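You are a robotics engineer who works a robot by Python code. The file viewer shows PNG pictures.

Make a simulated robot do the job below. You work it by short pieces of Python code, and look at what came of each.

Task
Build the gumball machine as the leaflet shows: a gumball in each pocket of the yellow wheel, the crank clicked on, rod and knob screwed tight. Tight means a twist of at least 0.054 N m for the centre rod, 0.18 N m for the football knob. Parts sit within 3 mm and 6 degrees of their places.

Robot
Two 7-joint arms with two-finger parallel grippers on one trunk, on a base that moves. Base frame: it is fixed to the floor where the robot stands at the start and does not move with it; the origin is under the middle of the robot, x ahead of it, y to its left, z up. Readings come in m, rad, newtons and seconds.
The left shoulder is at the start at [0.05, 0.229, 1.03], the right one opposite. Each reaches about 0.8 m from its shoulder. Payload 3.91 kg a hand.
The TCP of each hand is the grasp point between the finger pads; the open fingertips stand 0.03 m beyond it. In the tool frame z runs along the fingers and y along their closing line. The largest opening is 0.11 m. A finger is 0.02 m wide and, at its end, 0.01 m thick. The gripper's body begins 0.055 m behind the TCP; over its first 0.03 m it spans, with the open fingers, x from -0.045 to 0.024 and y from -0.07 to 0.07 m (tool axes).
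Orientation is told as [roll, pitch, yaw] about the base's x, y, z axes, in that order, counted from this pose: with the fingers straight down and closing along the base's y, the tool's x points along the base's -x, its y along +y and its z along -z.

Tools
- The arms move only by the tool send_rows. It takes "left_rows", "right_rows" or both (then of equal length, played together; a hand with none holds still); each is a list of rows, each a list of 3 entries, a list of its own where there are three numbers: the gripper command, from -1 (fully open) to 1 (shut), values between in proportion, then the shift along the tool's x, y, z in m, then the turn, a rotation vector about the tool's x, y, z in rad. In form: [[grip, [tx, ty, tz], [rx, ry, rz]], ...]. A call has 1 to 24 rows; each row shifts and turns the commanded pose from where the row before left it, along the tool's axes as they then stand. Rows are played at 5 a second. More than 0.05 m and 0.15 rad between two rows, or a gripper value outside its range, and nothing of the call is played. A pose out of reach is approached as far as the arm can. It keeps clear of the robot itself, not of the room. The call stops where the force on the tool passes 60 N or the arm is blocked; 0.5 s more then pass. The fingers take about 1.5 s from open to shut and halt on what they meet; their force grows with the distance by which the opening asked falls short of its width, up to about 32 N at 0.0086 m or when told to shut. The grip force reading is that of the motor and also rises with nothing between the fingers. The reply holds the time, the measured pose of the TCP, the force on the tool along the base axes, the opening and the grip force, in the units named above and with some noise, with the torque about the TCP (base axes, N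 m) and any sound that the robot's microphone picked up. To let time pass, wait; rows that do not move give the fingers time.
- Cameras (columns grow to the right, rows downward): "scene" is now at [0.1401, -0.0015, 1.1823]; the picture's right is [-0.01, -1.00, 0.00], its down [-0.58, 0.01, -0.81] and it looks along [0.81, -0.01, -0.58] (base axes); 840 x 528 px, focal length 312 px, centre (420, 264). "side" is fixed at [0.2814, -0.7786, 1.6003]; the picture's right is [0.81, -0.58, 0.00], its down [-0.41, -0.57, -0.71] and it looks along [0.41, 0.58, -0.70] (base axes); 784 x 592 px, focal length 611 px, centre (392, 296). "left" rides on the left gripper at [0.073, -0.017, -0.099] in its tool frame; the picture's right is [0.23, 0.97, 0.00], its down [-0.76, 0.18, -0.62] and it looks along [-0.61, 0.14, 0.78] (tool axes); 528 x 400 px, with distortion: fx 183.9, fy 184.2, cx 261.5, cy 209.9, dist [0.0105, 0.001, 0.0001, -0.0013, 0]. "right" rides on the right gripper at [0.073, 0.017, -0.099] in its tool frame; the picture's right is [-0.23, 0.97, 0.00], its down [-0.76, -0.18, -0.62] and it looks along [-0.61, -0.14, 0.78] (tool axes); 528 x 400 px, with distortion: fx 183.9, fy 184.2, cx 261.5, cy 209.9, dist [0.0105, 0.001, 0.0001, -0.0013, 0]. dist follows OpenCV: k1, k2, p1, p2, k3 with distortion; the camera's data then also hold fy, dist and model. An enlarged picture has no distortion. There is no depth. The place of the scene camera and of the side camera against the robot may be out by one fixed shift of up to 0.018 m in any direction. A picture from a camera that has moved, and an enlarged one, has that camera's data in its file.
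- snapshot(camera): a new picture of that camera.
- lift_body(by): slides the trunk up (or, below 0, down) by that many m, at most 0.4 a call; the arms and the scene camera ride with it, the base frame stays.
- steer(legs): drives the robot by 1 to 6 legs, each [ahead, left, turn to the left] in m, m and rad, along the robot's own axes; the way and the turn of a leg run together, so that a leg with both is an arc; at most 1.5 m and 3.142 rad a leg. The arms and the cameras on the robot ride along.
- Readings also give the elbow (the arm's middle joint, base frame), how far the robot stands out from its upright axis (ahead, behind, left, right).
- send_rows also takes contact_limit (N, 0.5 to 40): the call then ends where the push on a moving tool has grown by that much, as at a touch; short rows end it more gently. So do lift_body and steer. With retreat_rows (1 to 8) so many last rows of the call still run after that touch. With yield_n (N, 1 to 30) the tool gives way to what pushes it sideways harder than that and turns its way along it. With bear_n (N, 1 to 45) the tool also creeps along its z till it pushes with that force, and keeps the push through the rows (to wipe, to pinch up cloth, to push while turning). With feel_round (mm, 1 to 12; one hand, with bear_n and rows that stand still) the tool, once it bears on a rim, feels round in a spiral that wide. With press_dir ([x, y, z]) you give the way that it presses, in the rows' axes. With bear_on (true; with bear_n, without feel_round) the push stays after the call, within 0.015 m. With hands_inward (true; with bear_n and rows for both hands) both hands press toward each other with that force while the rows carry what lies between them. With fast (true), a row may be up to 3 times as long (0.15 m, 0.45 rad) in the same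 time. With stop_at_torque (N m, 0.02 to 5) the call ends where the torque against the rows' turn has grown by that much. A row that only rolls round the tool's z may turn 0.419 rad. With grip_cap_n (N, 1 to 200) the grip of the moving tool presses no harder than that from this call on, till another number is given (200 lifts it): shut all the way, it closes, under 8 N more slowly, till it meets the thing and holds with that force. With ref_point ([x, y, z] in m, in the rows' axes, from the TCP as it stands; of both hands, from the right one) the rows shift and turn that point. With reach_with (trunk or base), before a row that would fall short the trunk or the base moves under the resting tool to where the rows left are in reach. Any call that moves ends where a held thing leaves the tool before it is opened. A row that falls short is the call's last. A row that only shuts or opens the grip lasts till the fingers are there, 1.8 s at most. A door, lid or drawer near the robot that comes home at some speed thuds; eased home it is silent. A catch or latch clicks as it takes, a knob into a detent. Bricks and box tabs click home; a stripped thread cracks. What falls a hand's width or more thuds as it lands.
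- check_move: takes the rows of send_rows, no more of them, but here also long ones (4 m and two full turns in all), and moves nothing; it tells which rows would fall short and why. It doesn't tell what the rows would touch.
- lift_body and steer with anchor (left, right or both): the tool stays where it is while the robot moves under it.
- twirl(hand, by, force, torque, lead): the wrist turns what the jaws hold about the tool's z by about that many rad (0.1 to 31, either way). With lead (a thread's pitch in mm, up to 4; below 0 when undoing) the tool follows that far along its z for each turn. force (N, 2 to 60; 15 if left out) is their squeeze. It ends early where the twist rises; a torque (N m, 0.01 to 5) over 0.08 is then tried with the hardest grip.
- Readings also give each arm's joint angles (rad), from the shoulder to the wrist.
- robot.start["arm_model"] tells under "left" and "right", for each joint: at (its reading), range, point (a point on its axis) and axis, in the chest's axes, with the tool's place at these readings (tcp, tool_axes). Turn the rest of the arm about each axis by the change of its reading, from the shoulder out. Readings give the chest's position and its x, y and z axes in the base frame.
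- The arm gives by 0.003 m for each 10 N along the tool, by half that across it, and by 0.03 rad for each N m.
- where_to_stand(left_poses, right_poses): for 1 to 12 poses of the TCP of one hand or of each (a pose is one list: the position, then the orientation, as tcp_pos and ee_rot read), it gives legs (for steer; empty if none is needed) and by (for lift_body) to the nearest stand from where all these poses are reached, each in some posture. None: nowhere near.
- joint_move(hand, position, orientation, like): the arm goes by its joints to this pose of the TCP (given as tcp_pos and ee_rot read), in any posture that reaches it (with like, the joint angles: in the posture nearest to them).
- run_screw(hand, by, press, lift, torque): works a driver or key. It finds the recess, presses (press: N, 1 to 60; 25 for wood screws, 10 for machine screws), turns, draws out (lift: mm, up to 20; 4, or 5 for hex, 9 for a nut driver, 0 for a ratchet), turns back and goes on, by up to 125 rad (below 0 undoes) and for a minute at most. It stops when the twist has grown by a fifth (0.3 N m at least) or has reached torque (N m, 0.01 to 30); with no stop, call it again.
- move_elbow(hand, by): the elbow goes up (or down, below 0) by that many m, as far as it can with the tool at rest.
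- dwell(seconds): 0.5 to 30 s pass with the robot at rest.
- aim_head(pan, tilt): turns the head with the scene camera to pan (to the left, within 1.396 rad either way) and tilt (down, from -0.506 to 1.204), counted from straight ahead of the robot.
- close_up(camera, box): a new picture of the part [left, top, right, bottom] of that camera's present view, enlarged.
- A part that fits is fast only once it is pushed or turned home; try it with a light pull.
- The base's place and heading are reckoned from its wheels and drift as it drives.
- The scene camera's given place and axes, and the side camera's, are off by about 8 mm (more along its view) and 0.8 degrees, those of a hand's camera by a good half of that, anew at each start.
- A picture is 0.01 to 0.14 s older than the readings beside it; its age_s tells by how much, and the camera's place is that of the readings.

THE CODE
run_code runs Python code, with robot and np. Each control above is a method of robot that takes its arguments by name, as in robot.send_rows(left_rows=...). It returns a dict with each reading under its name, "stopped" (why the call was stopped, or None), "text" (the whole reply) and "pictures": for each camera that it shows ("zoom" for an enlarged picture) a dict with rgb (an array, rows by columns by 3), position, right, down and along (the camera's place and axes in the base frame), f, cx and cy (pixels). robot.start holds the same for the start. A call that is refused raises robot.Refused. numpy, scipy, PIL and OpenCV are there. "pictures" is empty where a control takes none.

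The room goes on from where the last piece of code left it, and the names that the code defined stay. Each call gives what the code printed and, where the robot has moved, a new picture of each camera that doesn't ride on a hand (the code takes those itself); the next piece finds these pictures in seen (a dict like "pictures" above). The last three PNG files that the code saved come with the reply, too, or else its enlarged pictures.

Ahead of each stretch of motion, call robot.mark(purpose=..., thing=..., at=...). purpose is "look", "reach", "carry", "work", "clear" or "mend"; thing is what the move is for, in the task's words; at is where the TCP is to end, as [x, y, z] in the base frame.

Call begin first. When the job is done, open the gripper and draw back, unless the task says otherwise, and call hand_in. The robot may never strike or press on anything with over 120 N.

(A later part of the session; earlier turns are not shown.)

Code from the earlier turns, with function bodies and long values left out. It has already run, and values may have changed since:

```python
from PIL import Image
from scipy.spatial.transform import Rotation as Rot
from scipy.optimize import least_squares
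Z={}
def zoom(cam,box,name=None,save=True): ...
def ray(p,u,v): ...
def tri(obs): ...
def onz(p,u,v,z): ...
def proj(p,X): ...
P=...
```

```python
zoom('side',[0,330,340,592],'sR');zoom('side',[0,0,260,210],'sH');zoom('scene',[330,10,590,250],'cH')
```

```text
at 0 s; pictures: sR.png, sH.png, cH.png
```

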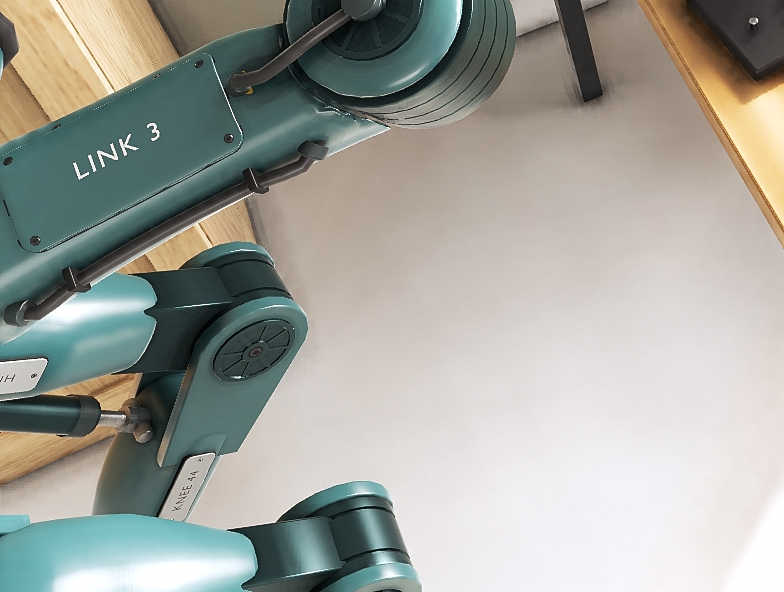

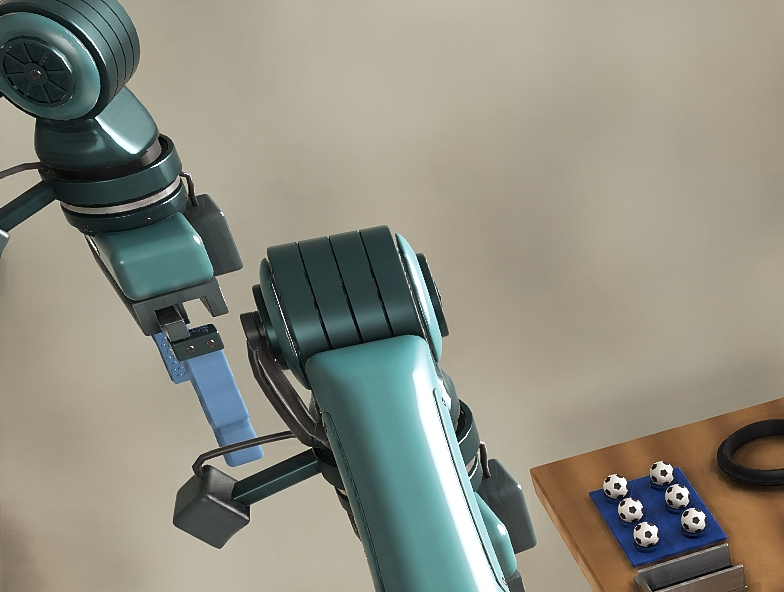

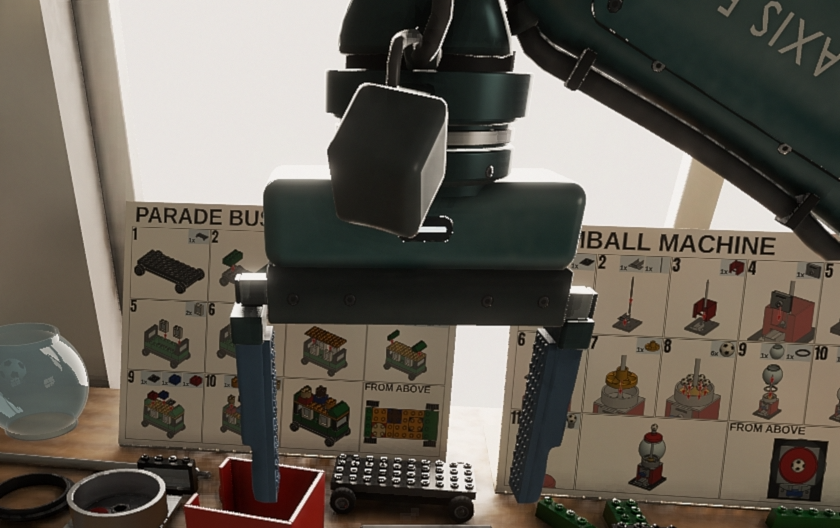

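```python
S0=robot.start['pictures']; sc=S0['scene']; sd=S0['side']
for n,(u,v) in {'FL':(135,285),'front mid':(500,309),'front right':(838,338),'back L':(275,184),'back R':(694,206),'right edge':(838,305)}.items(): print(n,onz(sc,u,v,0.777))
for n,(u,v) in {'FL':(189,166),'front':(443,590),'backedge':(783,440)}.items(): print(n,onz(sd,u,v,0.777))
# leaflets
for n,a,b in [('busTL',(325,101),(424,52)),('busBL',(324,213),(367,176)),('busBR',(472,221),(470,281)),('gumBR',(667,245),(620,494)),('gumBL',(498,231),(457,311))]:
    print(n,tri([(sc,*a),(sd,*b)]))
# wall/floor junction
for u,v in [(175,520),(230,420),(287,335)]: print('wall',onz(sc,u,v,0))
print('legs',onz(sc,266,450,0),onz(sc,654,494,0),onz(sc,313,348,0),onz(sc,600,372,0))
print('knee',onz(sd,140,455,0.5),onz(sd,140,455,0.45))
for p in [[1.135,0.458,0.81,0,0,0],[1.135,0.458,0.81,0,-0.8,0],[1.135,0.458,0.81,0,-1.1,0],[1.01,0.38,0.9,0,0,0],[0.89,0.27,0.8,0,0,0]]:
    try: print(p,robot.where_to_stand(left_poses=[p])['text'])
    except Exception as e: print(e)
```

```text
FL [0.6378 0.5709 0.777 ]
front mid [ 0.5584 -0.1553  0.777 ]
front right [ 0.4819 -0.7049  0.777 ]
back L [1.182  0.4846 0.777 ]
back R [ 0.9892 -0.8336  0.777 ]
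right edge [ 0.5605 -0.7927  0.777 ]
FL [0.6238 0.5565 0.777 ]
front [ 0.5058 -0.577   0.777 ]
backedge [ 1.0741 -0.7091  0.777 ]
busTL (array([1.0971, 0.2462, 1.0467]), array([0.0017, 0.0017]))
busBL (array([0.9493, 0.261 , 0.7817]), array([0.0007, 0.0007]))
busBR (array([ 0.9137, -0.1552,  0.7742]), array([0.0028, 0.0028]))
gumBR (array([ 0.7955, -0.6235,  0.7694]), array([0.0061, 0.0061]))
gumBL (array([ 0.8343, -0.2096,  0.7855]), array([0.0011, 0.0011]))
wall [0.4646 0.7365 0.    ]
wall [0.7705 0.7169 0.    ]
wall [1.1925 0.6394 0.    ]
legs [0.6606 0.5376 0.    ] [ 0.5111 -0.7562  0.    ] [1.1107 0.4902 0.    ] [ 0.9624 -0.8007  0.    ]
knee [0.2457 0.0517 0.5   ] [0.244  0.0895 0.45  ]
[1.135, 0.458, 0.81, 0, 0, 0] legs: None
by: None
[1.135, 0.458, 0.81, 0, -0.8, 0] legs: [[0.375, 0.075, 0.0], [0.0, 0.0, -0.524]]
by: -0.1
[1.135, 0.458, 0.81, 0, -1.1, 0] legs: [[0.375, 0.075, 0.0], [0.0, 0.0, -0.524]]
by: -0.1
[1.01, 0.38, 0.9, 0, 0, 0] legs: [[0.375, 0.075, 0.0], [0.0, 0.0, -0.524]]
by: 0.0
[0.89, 0.27, 0.8, 0, 0, 0] legs: [[0.375, 0.0, 0.0]]
by: 0.0
at 0 s; pictures: scene, side
```

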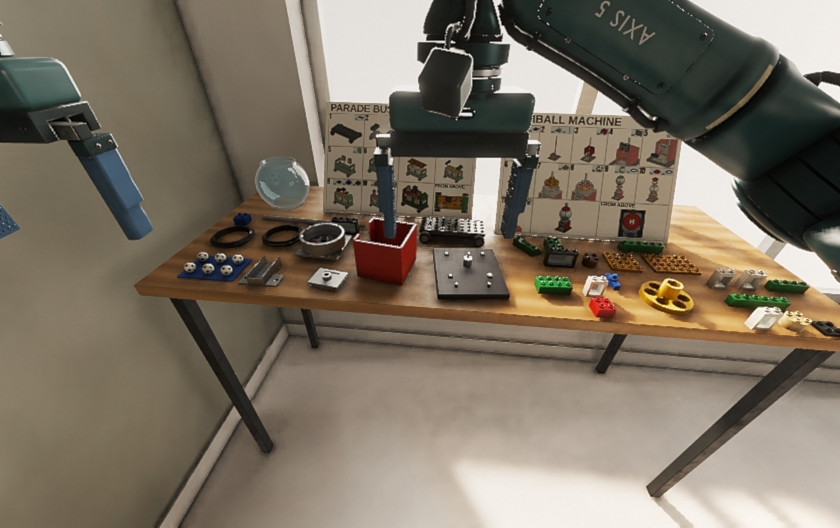

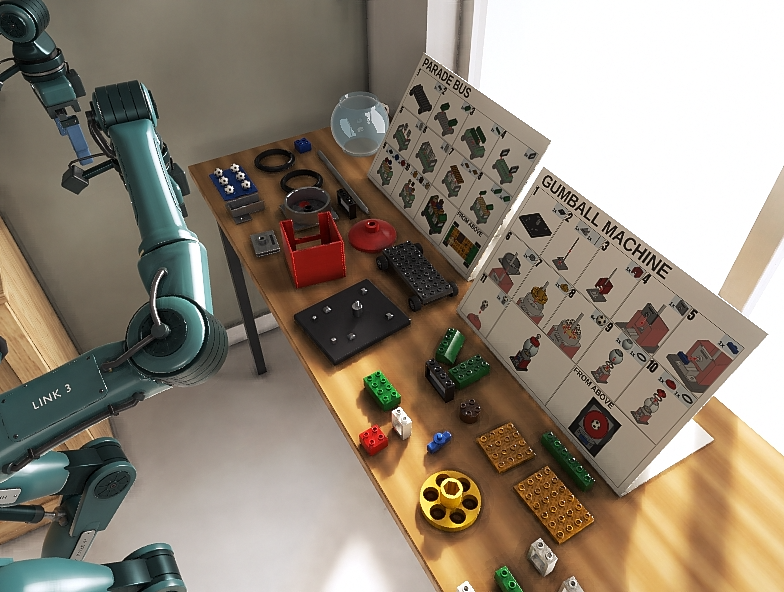

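```python
zoom('right',[215,180,303,247],'rA');zoom('right',[410,160,528,250],'rB');zoom('left',[0,145,115,232],'lA')
```

```text
at 0 s; pictures: rA.png, rB.png, lA.png
```

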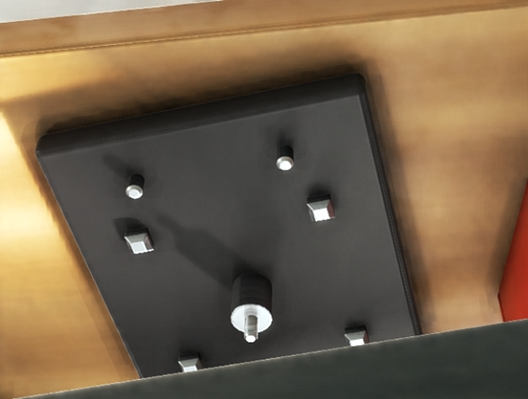

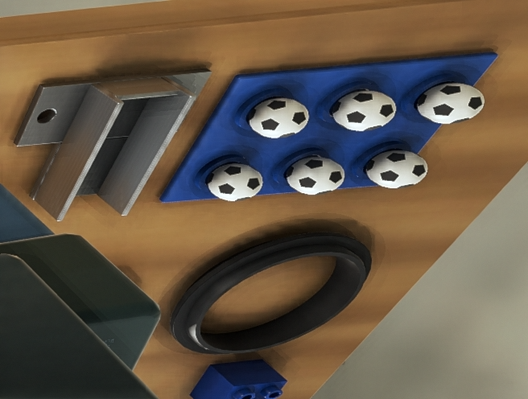

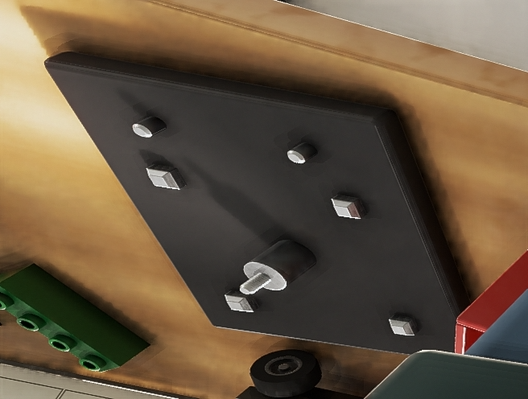

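```python
zoom('left',[165,150,341,283],'lB');zoom('right',[170,140,380,260],'rC');zoom('scene',[370,175,540,260],'cF')
```

```text
at 0 s; pictures: lB.png, rC.png, cF.png
```

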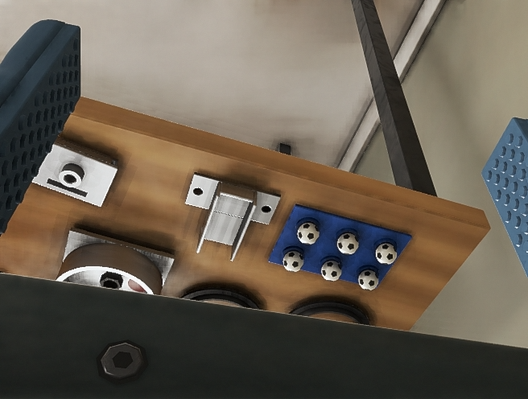

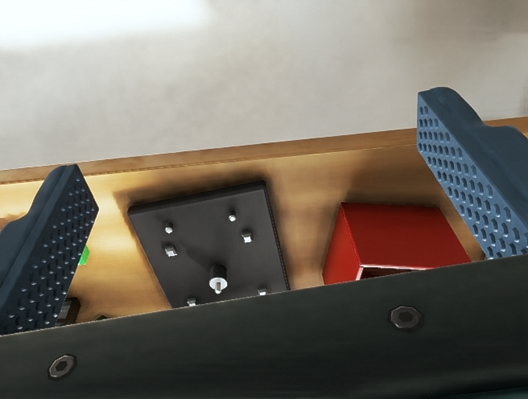

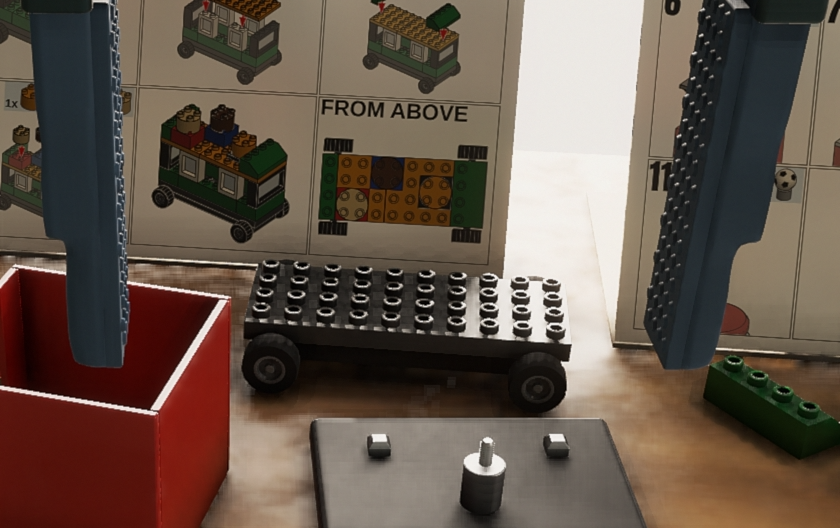

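```python
for i in range(4):
    r=robot.snapshot(camera='left');p=r['pictures']['left'];print(p['position'],p['along'],p['right'],r.get('left_tcp_pos'),r['text'][:80])
for i in range(2):
    r=robot.snapshot(camera='scene');p=r['pictures']['scene'];print(p['position'],p['along'],p['right'])
print(r.keys())
r=robot.check_move(left_rows=[[-1,[-0.1,0,0.1],[0,0,0]]]);print(r['text'],r.keys())
r=robot.check_move(left_rows=[[-1,[-0.5,0,0.1],[0,0,0]]]);print(r['text'],r.keys())
AM=robot.start['arm_model']
R0=np.diag([-1.,1,-1])
def rpy2R(rpy): return Rot.from_euler('xyz',rpy).as_matrix()@R0
def R2rpy(R): return Rot.from_matrix(R@R0.T).as_euler('xyz')
def fk(h,q,full=False):
    m=AM[h];R=np.eye(3);t=np.zeros(3);pts=[];axs=[]
    for i in range(7):
        a=np.array(m['axis'][i]);a=a/np.linalg.norm(a);p=np.array(m['point'][i])
        pts.append(R@p+t);axs.append(R@a)
        Ri=Rot.from_rotvec(a*(q[i]-m['at'][i])).as_matrix()
        t=R@(p-Ri@p)+t;R=R@Ri
    T=R@np.array(m['tcp'])+t;Rt=R@np.array(m['tool_axes']).T
    return (T,Rt,np.array(pts),np.array(axs)) if full else (T,Rt)
for h in('left','right'):
    T,Rt,pts,axs=fk(h,np.array([0,0,0,0,0,0,0.]),True);print(h,T,Rt,pts,axs)
```

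```text
[0.3081 0.2888 1.166 ] [ 0.6087  0.1416 -0.7807] [-0.2271  0.9739 -0.0005] None taken
[0.3081 0.2888 1.166 ] [ 0.6087  0.1416 -0.7807] [-0.2271  0.9739 -0.0005] None taken
[0.3081 0.2888 1.166 ] [ 0.6087  0.1416 -0.7807] [-0.2271  0.9739 -0.0005] None taken
[0.3081 0.2888 1.166 ] [ 0.6087  0.1416 -0.7807] [-0.2271  0.9739 -0.0005] None taken
[ 0.1401 -0.0015  1.1823] [ 0.8115 -0.011  -0.5843] [-0.0135 -0.9999  0.    ]
[ 0.1401 -0.0015  1.1823] [ 0.8115 -0.011  -0.5843] [-0.0135 -0.9999  0.    ]
dict_keys(['stopped', 'text', 'taken', 'pictures'])
every row is in reach dict_keys(['stopped', 'text', 'every row is in reach', 'pictures'])
left hand would fall short: row 1 (row 1: joint 1, 2 at its end (1 is at the shoulder); short by 0.311 m and 0.0 rad; no clear posture reaches the last pose from here; it does with the base 0.3 m ahead and 0.0 to the left; with reach_with the robot looks for a place from which the rows are in reach) dict_keys(['stopped', 'text', 'left hand would fall short', 'pictures'])
left [ 0.0499  0.229  -0.8001] [[-1.     -0.0001  0.0001]
 [-0.0001  1.      0.    ]
 [-0.0001  0.     -1.    ]] [[ 0.05    0.1646  0.    ]
 [ 0.05    0.229   0.    ]
 [ 0.05    0.229  -0.093 ]
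 [ 0.07    0.229  -0.31  ]
 [ 0.05    0.229  -0.4061]
 [ 0.05    0.229  -0.6101]
 [ 0.0499  0.229  -0.6651]] [[ 0.     -1.      0.    ]
 [ 1.      0.      0.    ]
 [-0.0001 -0.0001  1.    ]
 [-0.     -1.     -0.0001]
 [-0.     -0.      1.    ]
 [ 0.     -1.     -0.    ]
 [-0.0001 -0.      1.    ]]
right [ 0.0502 -0.2289 -0.8   ] [[-1.      0.      0.0001]
 [ 0.      1.      0.0001]
 [-0.0001  0.0001 -1.    ]] [[ 0.05   -0.1646  0.    ]
 [ 0.05   -0.229   0.    ]
 [ 0.05   -0.229  -0.093 ]
 [ 0.0701 -0.229  -0.31  ]
 [ 0.0501 -0.2289 -0.406 ]
 [ 0.0502 -0.229  -0.61  ]
 [ 0.0502 -0.2289 -0.665 ]] [[ 0.     -1.      0.    ]
 [-1.      0.     -0.    ]
 [ 0.      0.0001 -1.    ]
 [-0.0001 -1.     -0.0001]
 [ 0.0001  0.0001 -1.    ]
 [-0.     -1.     -0.0001]
 [ 0.0001  0.0001 -1.    ]]
at 0 s; pictures: scene, side
```

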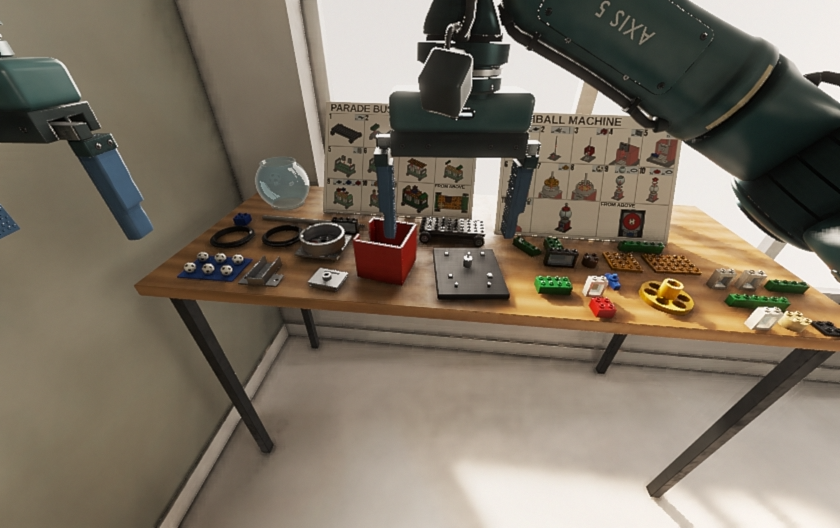

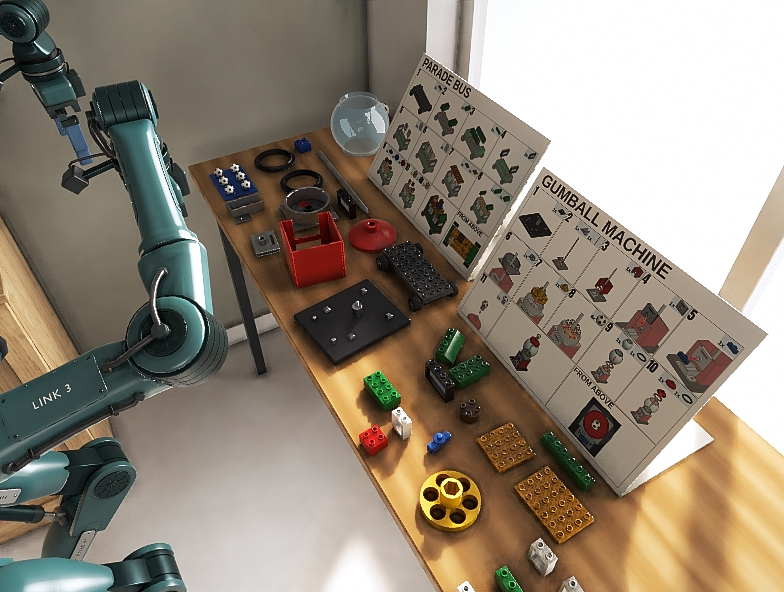

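```python
from PIL import ImageDraw
def mont(names,fn,cols=2,scale=1.0,grid=50):
    ims=[]
    for n in names:
        im=Image.fromarray(Z[n]['rgb']).convert('RGB')
        ims.append(im)
    w=max(i.width for i in ims);h=max(i.height for i in ims);rows=(len(ims)+cols-1)//cols
    M=Image.new('RGB',(w*cols,h*rows))
    for k,im in enumerate(ims):
        M.paste(im,((k%cols)*w,(k//cols)*h)); ImageDraw.Draw(M).text(((k%cols)*w+3,(k//cols)*h+3),names[k],fill=(255,0,255))
    M.save(fn);print(fn,names,'cell',w,h)
def zat(cam,u,v,name,mag=6,save=False):
    W,H={'scene':(840,528),'side':(784,592),'left':(528,400),'right':(528,400)}[cam]
    w,h=W/mag,H/mag
    l=min(max(u-w/2,0),W-w);t=min(max(v-h/2,0),H-h)
    return zoom(cam,[l,t,l+w,t+h],name,save)
zat('right',200,200,'rf1');zat('right',345,172,'rf2');zat('left',180,172,'lf1');zat('left',338,205,'lf2')
mont(['rf1','rf2','lf1','lf2'],'a.png')
zat('scene',130,220,'cf0');zat('side',80,150,'sf0');mont(['cf0','sf0'],'b.png',cols=1)
```

```text
a.png ['rf1', 'rf2', 'lf1', 'lf2'] cell 528 399
b.png ['cf0', 'sf0'] cell 840 592
at 0 s; pictures: a.png, b.png
```

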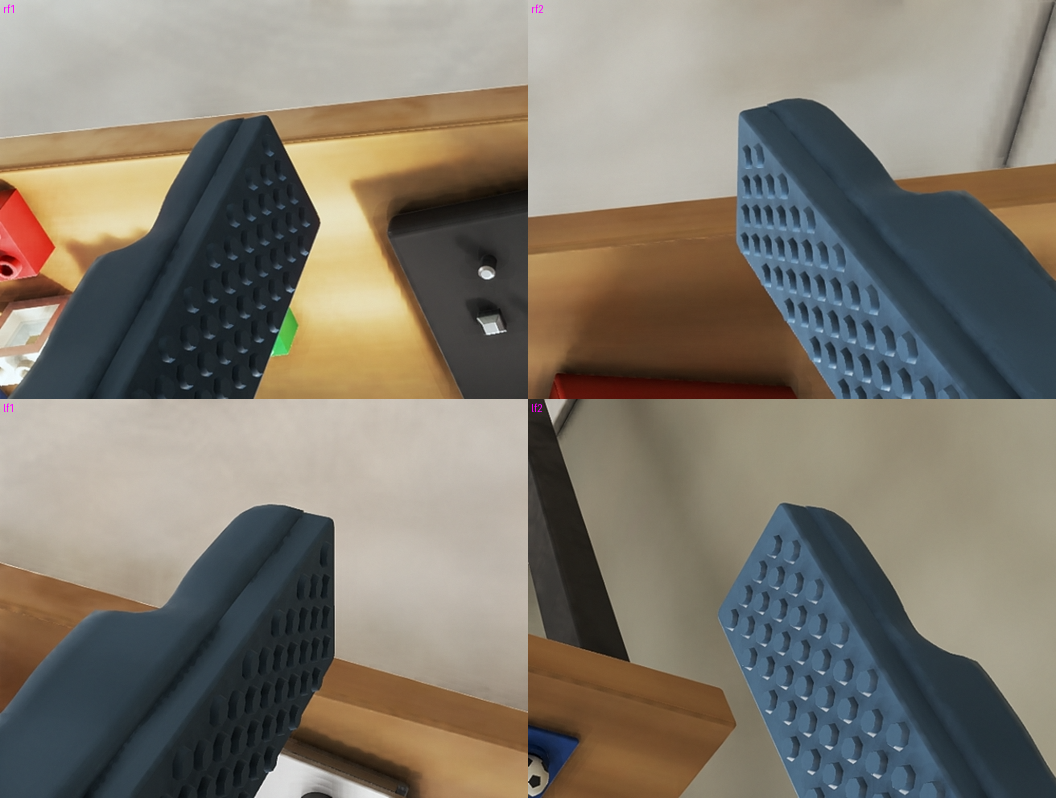

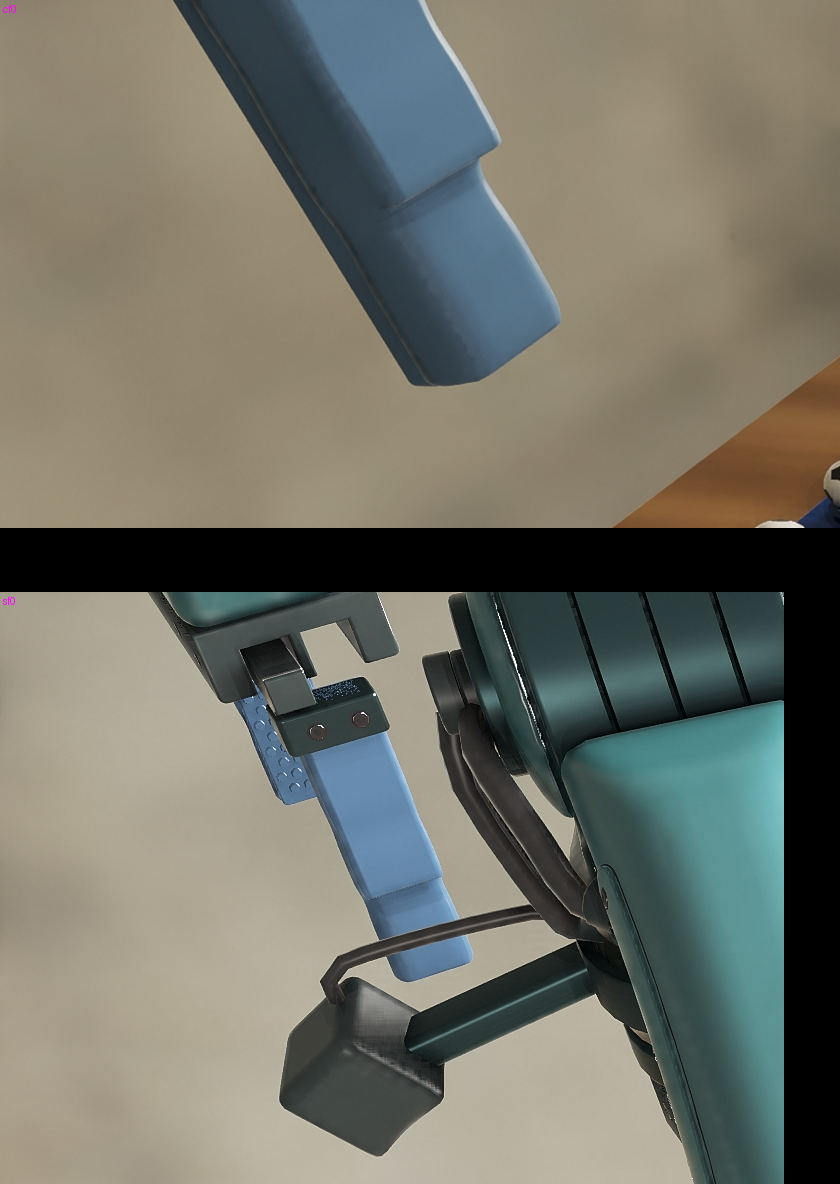

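```python
def camR(p): 
    M=np.stack([p['right'],p['down'],p['along']],1);U,_,Vt=np.linalg.svd(M);return U@Vt
# nominal hand camera mounts (tool frame)
MT={'right':np.array([0.073,0.0175,-0.0995]),'left':np.array([0.073,-0.0175,-0.0995])}
_Mr=np.array(AM['right']['tool_axes'])@camR(S0['right']); _Ml=np.array(AM['left']['tool_axes'])@camR(S0['left'])
print(_Mr,_Ml)
MR={'right':_Mr,'left':_Ml}
def tool_from_cam(h,p):
    R=camR(p)@MR[h].T; return p['position']-R@MT[h],R
TP0={h:tool_from_cam(h,S0[h]) for h in('left','right')};print(TP0)
for k in Z: Z[k].setdefault('stand',0); Z[k].setdefault('tools',TP0)
CAL={c:np.zeros(6) for c in('scene','side','left','right')}
STAND={0:np.zeros(3)}   # world = Rz(yaw)*reading + (dx,dy)
def Tst(s):
    return Rot.from_rotvec([0,0,s[2]]).as_matrix(),np.array([s[0],s[1],0])
def campose(p,cal=None,st=None):
    cal=cal or CAL; st=st or STAND
    c=cal[p['cam']];R=camR(p);o=p['position']+R@c[:3];R=R@Rot.from_rotvec(c[3:]).as_matrix()
    if p['cam']!='side':
        A,t=Tst(st[p['stand']]);o=A@o+t;R=A@R
    return o,R
def pj(p,X,cal=None,st=None):
    o,R=campose(p,cal,st);D=(np.asarray(X)-o)@R
    return np.stack([p['cx']+p['f']*D[...,0]/D[...,2],p['cy']+p.get('fy',p['f'])*D[...,1]/D[...,2]],-1)
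def ray(p,u,v):
    o,R=campose(p);d=R@np.array([(u-p['cx'])/p['f'],(v-p['cy'])/p.get('fy',p['f']),1]);return o,d/np.linalg.norm(d)
def T(*obs): return tri([(Z[a],u,v) for a,u,v in obs])
OBS={k:list(v) for k,v in P.items() if k not in('knob','globetop','globebot','rodend')}
add={'rA':dict(pinR=(134,193),pinL=(285,163),bFR=(138,245),bFL=(320,213),stud=(250,339)),
'lA':dict(pinR=(140,129),pinL=(294,157),bFR=(159,179),bFL=(344,208),stud=(245,289),bBR=(235,303),bBL=(400,326)),
'rB':dict(ball3=(278,118),ball1=(450,103),ball6=(235,183),ball4=(396,169),chuteholeR=(46,116)),
'lB':dict(ball3=(308,233),ball1=(386,253),ball6=(292,261),ball4=(368,280),chuteholeR=(198,191),boss=(70,178),hex=(112,281))}
def addobs(add):
    for a,d in add.items():
        for k,(u,v) in d.items(): OBS.setdefault(k,[]).append((a,u,v))
addobs(add)
OBS['gumBR']=[];del OBS['gumBR']
# fingertip corners: (pic,hand,sx,sy,opening,u,v)
FOBS=[('rf1','right',1,-1,.11,267,115),('rf1','right',-1,-1,.11,320,221),('rf2','right',1,1,.11,740-528,111),('rf2','right',-1,1,.11,736-528,241),
('lf1','left',1,-1,.11,333,518-399),('lf1','left',-1,-1,.11,335,657-399),('lf2','left',1,1,.11,782-528,502-399),('lf2','left',-1,1,.11,718-528,615-399),
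('cF','right',1,1,.11,122,367),('cF','right',1,-1,.11,663,368),('cF','right',-1,-1,.11,644,328),('cf0','left',1,-1,.11,413,386),('sf0','left',1,1,.11,286,805-592)]
SAMEZ=[['bFL','bFR','bBL','bBR'],['pinL','pinR'],['ball1','ball3','ball4','ball6'],['boxFRtop','boxFLtop','boxBRtop','boxBLtop']]
EXTRA=[]
FING=np.array([0.01,0.0,0.03]); PT={}
def BA(verbose=True):
    global CAL,STAND,FING,PT
    keys=[k for k in OBS if len(OBS[k])>=2]; cams=list(CAL); sts=[s for s in STAND if s!=0]
    X0=[PT[k] if k in PT else T(*OBS[k])[0] for k in keys]
    x0=np.concatenate([CAL[c] for c in cams]+[STAND[s] for s in sts]+[FING]+X0)
    def un(x):
        cal={c:x[6*i:6*i+6] for i,c in enumerate(cams)};n=24
        st={0:np.zeros(3)}
        for s in sts: st[s]=x[n:n+3];n+=3
        fg=x[n:n+3];n+=3
        return cal,st,fg,dict(zip(keys,x[n:].reshape(-1,3)))
    def res(x,lab=None):
        cal,st,fg,pt=un(x);r=[];cache={}
        def e(a,X,u,v,nm):
            p=Z[a]
            if a not in cache: cache[a]=campose(p,cal,st)
            o,R=cache[a];D=(X-o)@R
            d=np.array([p['cx']+p['f']*D[0]/D[2]-u,p['cy']+p.get('fy',p['f'])*D[1]/D[2]-v])*D[2]/p['f']
            sg=np.hypot(0.0003,1.2*D[2]/p['f'])
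            r.extend(d/sg)
            if lab is not None: lab.append((nm,a,d*1000))
        for k in keys:
            for a,u,v in OBS[k]: e(a,pt[k],u,v,k)
        for a,h,sx,sy,op,u,v in FOBS:
            t,R=Z[a]['tools'][h];A,tt=Tst(st[Z[a]['stand']])
            e(a,A@(t+R@np.array([sx*fg[0],sy*(op/2+fg[1]),fg[2]]))+tt,u,v,'f'+h)
        for g in SAMEZ:
            z=np.array([pt[k][2] for k in g]);r.extend((z-z.mean())/0.0003)
        for f in EXTRA: r.extend(np.atleast_1d(f(pt,cal,st)))
        for c in cams:
            s=(0.012,0.012) if c in('scene','side') else (0.004,0.007)
            r.extend(cal[c][:3]/s[0]);r.extend(cal[c][3:]/s[1])
        for s in sts: r.extend(st[s]/np.array([0.02,0.02,0.03]))
        r.extend((fg-np.array([0.0098,0,0.03]))/np.array([0.0005,0.0005,0.0005]))
        return np.array(r)
    s=least_squares(res,x0,x_scale=0.001,loss='soft_l1',f_scale=2.0)
    CAL,STAND,FING,PT=un(s.x);lab=[];r=res(s.x,lab)
    C=np.linalg.inv(s.jac.T@s.jac);sd_=un(np.sqrt(np.diag(C)))
    print('rms',np.sqrt(np.mean(r**2)),'fing',FING*1000)
    for c in cams: print(c,(CAL[c]*1000).round(1),'+-',(sd_[0][c]*1000).round(1))
    for s_ in sts: print('stand',s_,STAND[s_]*1000,sd_[1][s_]*1000)
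    for nm,a,d in lab:
        if np.linalg.norm(d)>0.9: print('  res',nm,a,d.round(1))
    if verbose:
        for k in keys: print(k,PT[k],(sd_[3][k]*1000).round(1))
BA()
```

```text
[[-0.227  -0.7624 -0.606 ]
 [ 0.9739 -0.1778 -0.1411]
 [-0.0002 -0.6223  0.7828]] [[ 0.2275 -0.762  -0.6063]
 [ 0.9738  0.1778  0.1418]
 [-0.0002 -0.6226  0.7825]]
{'left': (array([0.3814, 0.3063, 1.0667]), array([[-1.    ,  0.0004,  0.003 ],
       [ 0.0004,  1.    ,  0.    ],
       [-0.003 , -0.    , -1.    ]])), 'right': (array([ 0.4146, -0.0352,  1.0505]), array([[-1.    , -0.0001, -0.0001],
       [-0.0001,  1.    , -0.    ],
       [ 0.0001,  0.    , -1.    ]]))}
rms 0.49455184229508686 fing [ 9.5226  0.5505 29.976 ]
scene [ -3.5   5.   -5.7   8.7  11.9 -11.1] +- [0.8 1.1 0.6 3.3 2.2 1.2]
side [-8.7  3.7  4.3  2.5  4.6  8.7] +- [4.2 2.6 4.6 2.8 3.5 2. ]
left [-2.4 -4.   4.1 -8.1 -0.7  0.4] +- [0.4 0.6 0.7 3.4 2.3 1.4]
right [-4.7  1.3 -5.3  1.7 -3.3 -3.4] +- [0.4 0.7 0.7 3.5 2.2 1.5]
  res ball6 lB [ 1.3 -0.1]
  res hex lB [-1.6  2.7]
stud [ 0.6739 -0.1137  0.8269] [2.1 1.  1.9]
pinL [ 0.6025 -0.0821  0.8035] [1.8 0.8 1.9]
pinR [ 0.6031 -0.1461  0.8035] [1.9 1.  1.9]
bFL [ 0.6332 -0.0736  0.8009] [1.9 0.8 2. ]
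bFR [ 0.6339 -0.1541  0.801 ] [2.  1.1 2. ]
bBL [ 0.7138 -0.0731  0.8009] [2.3 0.9 2. ]
bBR [ 0.7145 -0.1538  0.8011] [2.4 1.2 2. ]
ball1 [0.6653 0.4644 0.7943] [1.9 1.6 2. ]
ball3 [0.6559 0.3853 0.7944] [1.8 1.4 1.9]
ball4 [0.7053 0.4598 0.7943] [2.1 1.7 2. ]
ball6 [0.6959 0.3806 0.7944] [2.  1.4 2. ]
chuteholeR [0.6362 0.279  0.7846] [1.8 1.1 1.9]
hex [0.7616 0.2104 0.8014] [2.3 1.2 2.1]
rodtip [0.8654 0.1286 0.7875] [2.9 1.2 2.5]
boxFRtop [0.6237 0.0221 0.8707] [1.8 0.6 1.7]
boxFRbot [0.6239 0.0227 0.7813] [1.9 0.8 2.1]
boxFLtop [0.6515 0.1172 0.8707] [1.8 0.8 1.7]
boxBRtop [ 0.7173 -0.0052  0.8707] [2.2 0.8 1.7]
boxBLtop [0.7462 0.0891 0.8705] [2.3 0.9 1.8]
boss [0.6306 0.1737 0.8035] [1.7 0.9 1.8]
wheelhub [ 0.5806 -0.4865  0.8216] [2.2 2.6 2. ]
at 0 s; pictures: none, as the robot has not moved
```

```python
addobs({'sA':dict(blFL=(604,62),blBL=(637,52),blBR=(654,68),blFR=(621,78)),'cA':dict(blFL=(400,69),blBL=(419,51),blBR=(454,52),blFR=(437,70)),
'sD':dict(g6=(734,146),g2=(615,10),oFL=(476,180),oBL=(577,117),oBR=(732,295),oFR=(628,365)),'cD':dict(g6=(541,23),g2=(370,14),oFL=(532,165),oBL=(462,92),oBR=(678,101),oFR=(762,178))})
SAMEZ+= [['blFL','blBL','blBR','blFR','g6','g2'],['oFL','oBL','oBR','oFR']]
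OBS['hex']=OBS['hex'][:2]
BA()
for a,b in [('oFL','oFR'),('oFL','oBL'),('g2','g6'),('bFL','bFR'),('bFL','bBL'),('pinL','pinR'),('ball1','ball3')]: print(a,b,np.linalg.norm(PT[a]-PT[b]))
```

```text
rms 0.4236528994754489 fing [ 9.528   0.5709 29.9752]
scene [ -3.3   5.3  -5.5   9.5  11.3 -10.8] +- [0.7 1.  0.5 3.  1.8 0.9]
side [-9.4  4.1  5.6  3.1  4.6  8.8] +- [3.6 1.6 4.2 1.9 3.2 1.9]
left [-2.4 -3.9  4.  -7.8 -1.   0.3] +- [0.4 0.6 0.7 3.  2.  1.4]
right [-4.8  1.3 -5.3  1.7 -2.7 -3.2] +- [0.3 0.7 0.7 3.4 1.7 1.4]
  res ball6 lB [1.2 0.2]
stud [ 0.6734 -0.1134  0.8275] [1.9 0.8 1.7]
pinL [ 0.6021 -0.0818  0.804 ] [1.6 0.7 1.7]
pinR [ 0.6027 -0.1457  0.8041] [1.6 0.9 1.7]
bFL [ 0.6328 -0.0734  0.8015] [1.7 0.7 1.7]
bFR [ 0.6334 -0.1538  0.8016] [1.8 0.9 1.8]
bBL [ 0.7132 -0.0728  0.8015] [2.  0.8 1.8]
bBR [ 0.714  -0.1534  0.8017] [2.1 1.  1.8]
ball1 [0.6649 0.464  0.7951] [1.8 1.6 1.7]
ball3 [0.6554 0.385  0.7952] [1.7 1.3 1.7]
ball4 [0.7048 0.4595 0.7951] [2.  1.6 1.7]
ball6 [0.6954 0.3803 0.7952] [1.9 1.3 1.7]
chuteholeR [0.6358 0.2789 0.7853] [1.7 1.  1.7]
hex [0.7607 0.2098 0.8028] [2.2 1.1 2. ]
rodtip [0.8646 0.1286 0.7884] [2.7 1.1 2.2]
boxFRtop [0.6232 0.0221 0.8713] [1.6 0.6 1.5]
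boxFRbot [0.6235 0.0228 0.782 ] [1.7 0.7 1.9]
boxFLtop [0.651  0.1172 0.8713] [1.6 0.7 1.5]
boxBRtop [ 0.7166 -0.005   0.8713] [2.  0.7 1.6]
boxBLtop [0.7456 0.0891 0.8711] [2.1 0.8 1.6]
boss [0.6302 0.1736 0.8041] [1.6 0.8 1.7]
wheelhub [ 0.5802 -0.4856  0.822 ] [1.9 2.2 1.7]
blFL [0.8805 0.4642 0.8044] [2.7 1.9 2. ]
blBL [0.897  0.4634 0.8044] [2.7 1.9 2.1]
blBR [0.8963 0.4475 0.8044] [2.7 1.9 2.1]
blFR [0.8797 0.4479 0.8044] [2.7 1.9 2. ]
g6 [ 0.7518 -0.5804  0.8044] [2.7 2.8 2. ]
g2 [ 0.7588 -0.5162  0.8044] [2.6 2.5 2. ]
oFL [ 0.6735 -0.5315  0.7921] [2.3 2.5 2. ]
oBL [ 0.7214 -0.5354  0.7921] [2.5 2.6 2. ]
oBR [ 0.715  -0.6153  0.7921] [2.6 3.  2. ]
oFR [ 0.6666 -0.6114  0.792 ] [2.3 2.9 2. ]
oFL oFR 0.08011843417338455
oFL oBL 0.04805883523769233
g2 g6 0.06461472557090236
bFL bFR 0.08039256990994761
bFL bBL 0.08044328217771378
pinL pinR 0.06385325611869089
ball1 ball3 0.07958108033005029
at 0 s; pictures: none, as the robot has not moved
```

```python
_zoom=zoom
CURST=0; TOOLS=dict(TP0)
def zoom(cam,box,name=None,save=True):
    p=_zoom(cam,box,name,save);p['stand']=CURST;p['tools']=dict(TOOLS);return p
def zX(cam,X,name,mag=6,save=False):
    p=robot.snapshot(camera=cam)['pictures'][cam];p['cam']=cam;p['stand']=CURST
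    u,v=pj(p,np.array(X,float));return zat(cam,u,v,name,mag,save)
zX('scene',[0.655,0.305,0.79],'c1',8);zX('side',[0.655,0.305,0.79],'s1',8);mont(['c1','s1'],'a.png',cols=1)
zX('scene',[0.76,0.21,0.80],'c2',8);zX('side',[0.76,0.21,0.80],'s2',8);mont(['c2','s2'],'b.png',cols=1)
zX('scene',[0.66,-0.41,0.79],'c3',12);zX('side',[0.66,-0.41,0.79],'s3',12);mont(['c3','s3'],'c.png',cols=1)
```

```text
a.png ['c1', 's1'] cell 840 592
b.png ['c2', 's2'] cell 840 592
c.png ['c3', 's3'] cell 840 592
at 0 s; pictures: a.png, b.png, c.png
```

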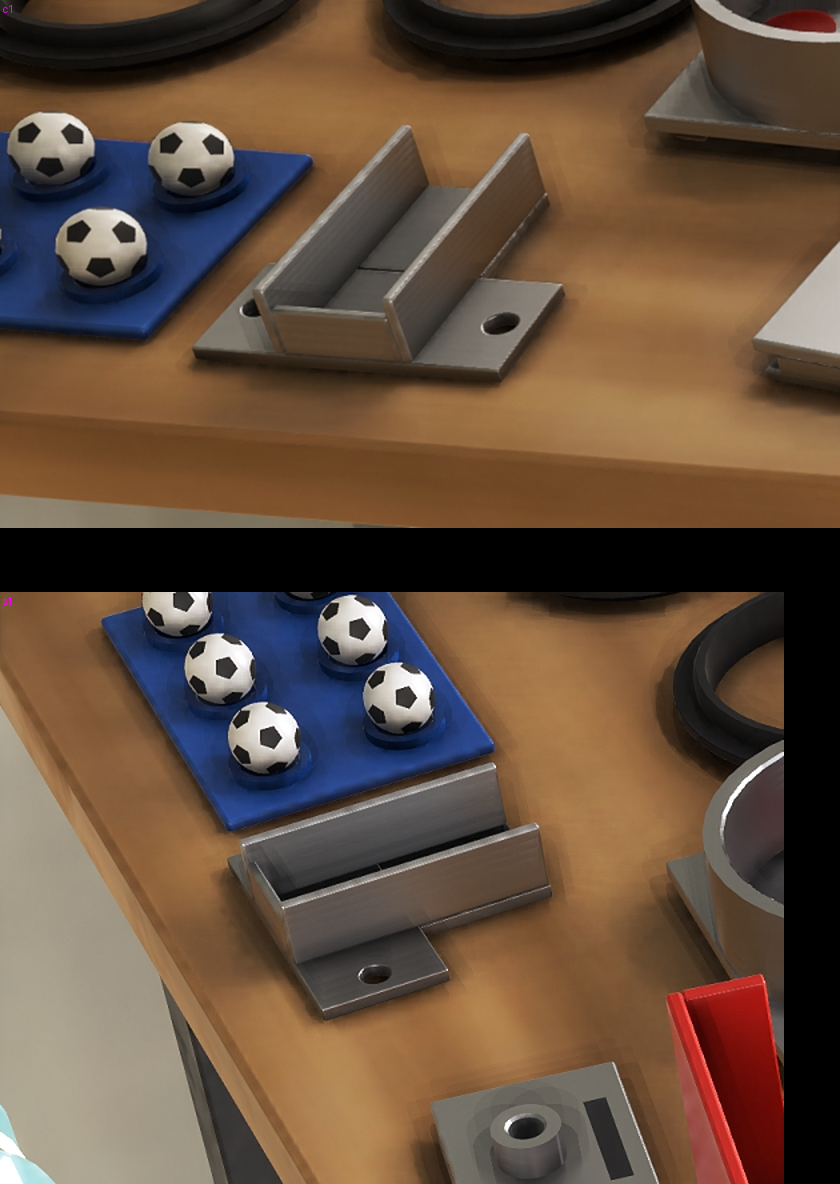

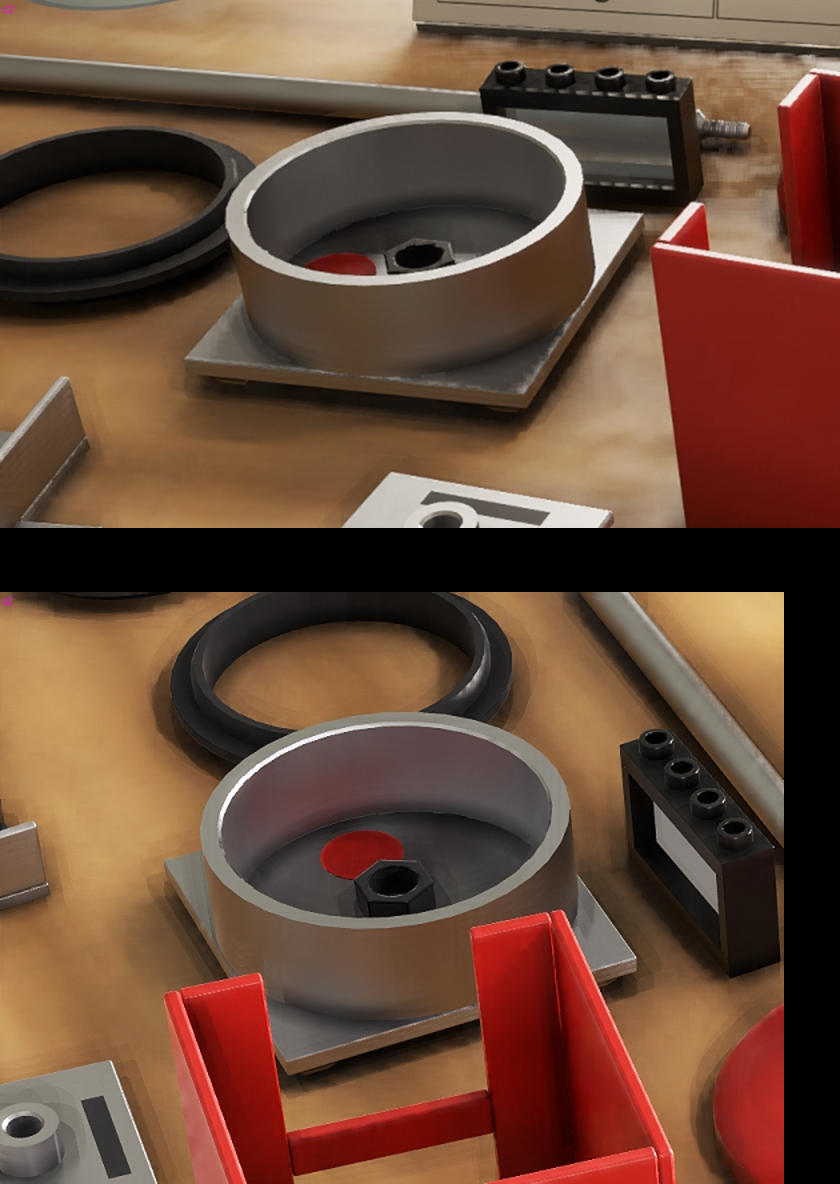

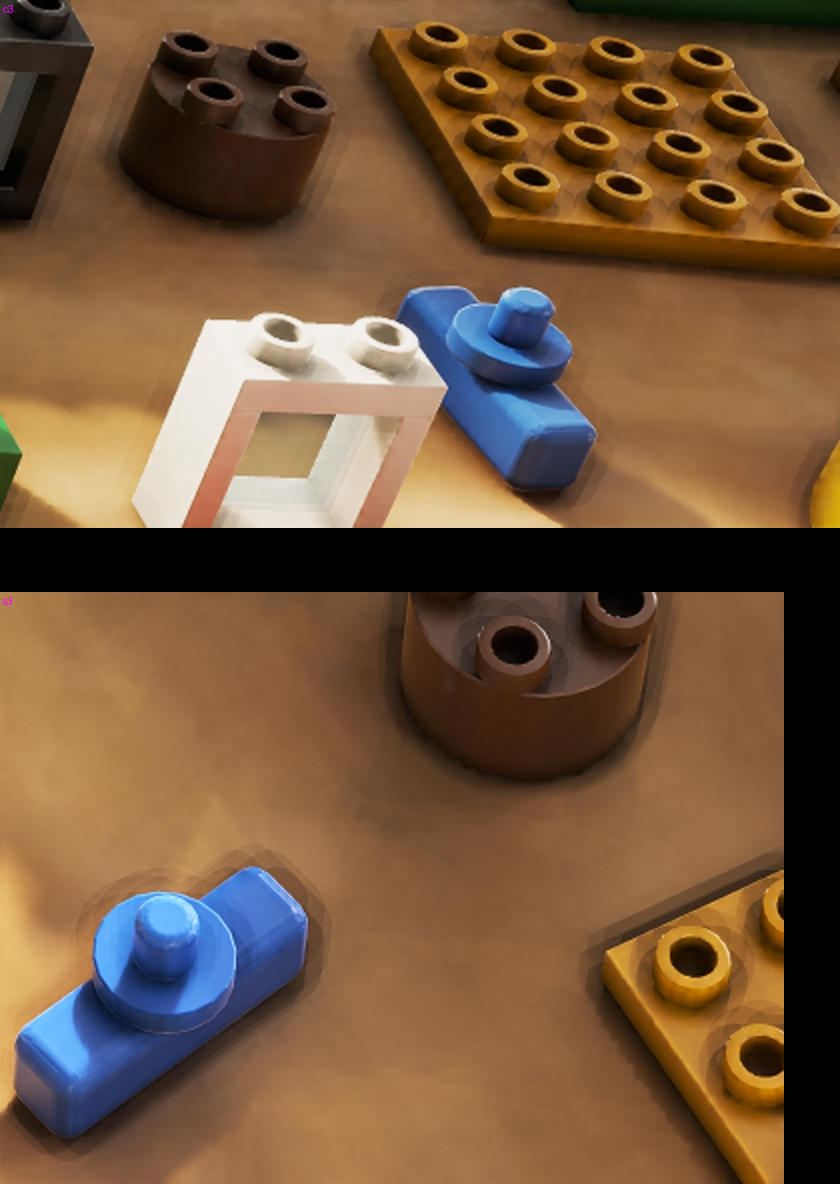

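```python
def TT(nm,*obs):
    X,r=T(*obs);print(nm,X,(r*1000).round(1));return X
H=592
print('chute')
for nm,a,b in [('wallL back',(406,126),(492,765)),('wallR back',(526,134),(536,825)),('wallL front',(258,289),(245,845)),('wallR front',(388,299),(284,905)),('footFR',(501,372),(324,1008)),('footBR',(564,285),(447,969)),('footFL',(193,350),(228,858)),('holeR',(500,323),(374,973))]:
    TT(nm,('c1',*a),('s1',b[0],b[1]-H))
print('holeL',onz(Z['lB'],266,209,0.785),onz(Z['lB'],198,191,0.785))
print('hopper')
for nm,a,b in [('FL',(186,360),(164,861)),('FR',(524,398),(288,1062)),('BR',(644,213),(636,958)),('hex',(419,254),(394,881))]:
    TT(nm,('c2',*a),('s2',b[0],b[1]-H))
def fitcirc(obs,c0,r0,z=None,pr=True):
    # obs: list of (pic,[(u,v)..]) on a horizontal circle
    def res(x):
        zz=x[3] if z is None else z
        return np.array([np.linalg.norm(onz(Z[a],u,v,zz)[:2]-x[:2])-x[2] for a,L in obs for u,v in L])
    s=least_squares(res,[c0[0],c0[1],r0,c0[2]],x_scale=0.001);x=s.x
    if z is not None: x[3]=z
    if pr: print('circle c',x[[0,1,3]],'dia',round(2*x[2],4),'res',(res(x)*1000).round(1))
    return x[[0,1,3]],x[2]
fitcirc([('c2',[(226,222),(450,112),(583,178),(350,284),(300,144),(520,244)]),('s2',[(200,834-H),(390,712-H),(571,805-H),(380,928-H)])],[0.76,0.21,0.82],0.046)
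fitcirc([('c2',[(244,222),(450,120),(567,178),(350,275)]),('s2',[(217,834-H),(390,722-H),(553,805-H),(380,917-H)])],[0.76,0.21,0.82],0.046)
for z in (0.790,0.792): print('red',onz(Z['s2'],362,855-H,z),onz(Z['s2'],320,858-H,z),onz(Z['s2'],404,852-H,z))
print('hexcorners',[onz(Z['s2'],u,v-H,0.8028) for u,v in[(354,880),(379,860),(420,862),(433,882),(410,902),(369,901)]])
print('crank')
for nm,a,b in [('peg',(528,299),(166,918))]: TT(nm,('c3',*a),('s3',b[0],b[1]-H))
fitcirc([('c3',[(453,325),(572,352),(515,372),(490,304)]),('s3',[(93,955-H),(236,955-H),(165,1020-H),(160,892-H)])],[0.63,-0.39,0.8],0.01)
print([onz(Z['s3'],u,v-H,0.7935) for u,v in[(15,1040),(66,1090),(308,905),(255,864)]],onz(Z['s3'],66,1140-H,0.7815))
print('coin')
for nm,a,b in [('FL',(138,463),(283,297)),('FR',(314,497),(325,434)),('BR',(377,408),(500,396)),('BL',(212,379),(452,261))]: TT(nm,('cB',*a),('sG',*b))
fitcirc([('cB',[(222,416),(277,414),(250,401),(249,430)]),('sG',[(335,322),(402,318),(368,298),(369,342)])],[0.63,0.17,0.8],0.01)
print('rod');TT('end',('cA',557,73),('sA',722,128));TT('end2',('cE',239,478),('sE',91,487))
print('lid');fitcirc([('sB',[(532,248),(609,246),(570,223),(571,273)])],[0.8,0.05,0.815],0.01,z=0.815)
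fitcirc([('sB',[(438,320),(708,310),(575,409),(480,384),(670,378)])],[0.8,0.05,0.7815],0.01,z=0.7815)
print('rings')
fitcirc([('cA',[(238,218),(511,168),(320,255),(420,234)]),('sA',[(360,180),(590,165),(480,232)])],[0.8,0.44,0.79],0.045)
fitcirc([('cA',[(252,205),(495,163),(410,124),(320,237)]),('sA',[(374,168),(576,160),(480,106),(470,217)])],[0.8,0.44,0.79],0.045)
fitcirc([('cA',[(566,196),(795,152),(715,120),(630,224)]),('sA',[(519,290),(733,272),(630,222)])],[0.8,0.33,0.79],0.045)
print('globe')
fitcirc([('cE',[(218,123),(459,103),(370,77),(310,147)]),('sE',[(208,186),(445,178),(335,127),(325,240)])],[1.0,0.38,0.9],0.04)
fitcirc([('cE',[(296,403),(517,370),(380,432)]),('sE',[(229,464),(335,516),(420,497)])],[1.0,0.38,0.78],0.04)
TT('knob',*P['knob'])
print('wheel')
fitcirc([('cD',[(566,252),(681,275),(600,232),(640,293)]),('sD',[(159,186),(245,184),(202,145),(202,224)])],[0.58,-0.48,0.82],0.015)
fitcirc([('cD',[(428,277),(741,375),(500,247),(650,423)]),('sD',[(79,215),(317,225),(195,115),(205,339)])],[0.58,-0.48,0.79],0.04)
```

```text
chute
wallL back [0.6961 0.3204 0.8052] [0.1 0.1]
wallR back [0.6926 0.2874 0.8053] [0. 0.]
wallL front [0.6252 0.3291 0.8038] [0.6 0.6]
wallR front [0.6214 0.2962 0.8043] [0.1 0.1]
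footFR [0.6181 0.2728 0.7848] [0.6 0.6]
footBR [0.6526 0.2687 0.7853] [0.2 0.2]
footFL [0.627  0.3523 0.7841] [0.3 0.3]
holeR [0.6359 0.2789 0.7855] [0.1 0.1]
holeL [0.6439 0.3425 0.785 ] [0.6365 0.2792 0.785 ]
hopper
FL [0.7199 0.2667 0.793 ] [0.1 0.1]
FR [0.7039 0.1699 0.7917] [0.3 0.3]
BR [0.8011 0.1522 0.7936] [0.2 0.2]
hex [0.7607 0.2098 0.8027] [0.3 0.3]
circle c [0.7609 0.2102 0.8232] dia 0.0981 res [ 0.2  0.5  0.4  0.5 -1.2 -1.9  0.5  0.   0.4  0.6]
circle c [0.7605 0.2099 0.8233] dia 0.0894 res [-0.   0.   0.   0.1  0.1 -0.1  0.1 -0.2]
red [0.7673 0.2407 0.79  ] [0.7572 0.2464 0.79  ] [0.7774 0.2351 0.79  ]
red [0.766  0.2382 0.792 ] [0.756  0.2439 0.792 ] [0.7761 0.2326 0.792 ]
hexcorners [array([0.7519, 0.216 , 0.8028]), array([0.762 , 0.2199, 0.8028]), array([0.7705, 0.2125, 0.8028]), array([0.7687, 0.2025, 0.8028]), array([0.7591, 0.1984, 0.8028]), array([0.7504, 0.2053, 0.8028])]
crank
peg [ 0.6261 -0.4047  0.8077] [0.1 0.1]
circle c [ 0.6261 -0.405   0.7994] dia 0.0185 res [-0.4 -0.1  0.7  0.6 -0.4 -0.3 -0.1  0. ]
[array([ 0.6061, -0.4007,  0.7935]), array([ 0.6068, -0.41  ,  0.7935]), array([ 0.6481, -0.4073,  0.7935]), array([ 0.6466, -0.3986,  0.7935])] [ 0.6073 -0.4101  0.7815]
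coin
FL [0.6201 0.2096 0.7928] [0.4 0.4]
FR [0.602  0.1483 0.7935] [0.5 0.5]
BR [0.649  0.1357 0.7932] [0.4 0.4]
BL [0.6665 0.1964 0.7929] [0.1 0.1]
circle c [0.6301 0.1731 0.8044] dia 0.018 res [ 0.2 -0.3 -0.6 -1.2  0.3  0.1  0.3  1.2]
rod
end [0.9076 0.4109 0.7883] [0.6 0.6]
end2 [0.9095 0.4129 0.7869] [0.2 0.2]
lid
circle c [0.8306 0.0676 0.815 ] dia 0.0292 res [-0.4 -0.4  0.4  0.4]
circle c [0.8304 0.0671 0.7815] dia 0.1015 res [ 0.1  0.2  1.  -0.6 -0.8]
rings
circle c [0.8022 0.4424 0.7895] dia 0.0992 res [-0.3  0.4  1.2 -1.3 -0.1 -0.1  0.2]
circle c [0.8023 0.4411 0.7947] dia 0.0892 res [-0.5 -0.2  1.2  1.5 -1.1 -1.1  0.1  0.1]
circle c [0.8076 0.3198 0.796 ] dia 0.0876 res [ 0.2  0.6 -1.  -0.7  0.2  0.1  0.6]
globe
circle c [1.0097 0.3767 0.9078] dia 0.0952 res [ 0.1 -0.8  0.2 -0.3 -0.2  0.2 -0.   0.9]
circle c [1.0119 0.378  0.7821] dia 0.0954 res [-0. -0. -0.  0. -0.  0.]
knob [1.1358 0.455  0.8137] [1.4 1.4]
wheel
circle c [ 0.5804 -0.4854  0.822 ] dia 0.0305 res [ 0.   0.3  0.4  0.6 -0.3 -0.2 -0.2 -0.5]
circle c [ 0.5807 -0.4856  0.7937] dia 0.0853 res [-0.1  0.1  0.3  0.5 -0.4 -0.2  0.1 -0.2]
at 0 s; pictures: none, as the robot has not moved
```

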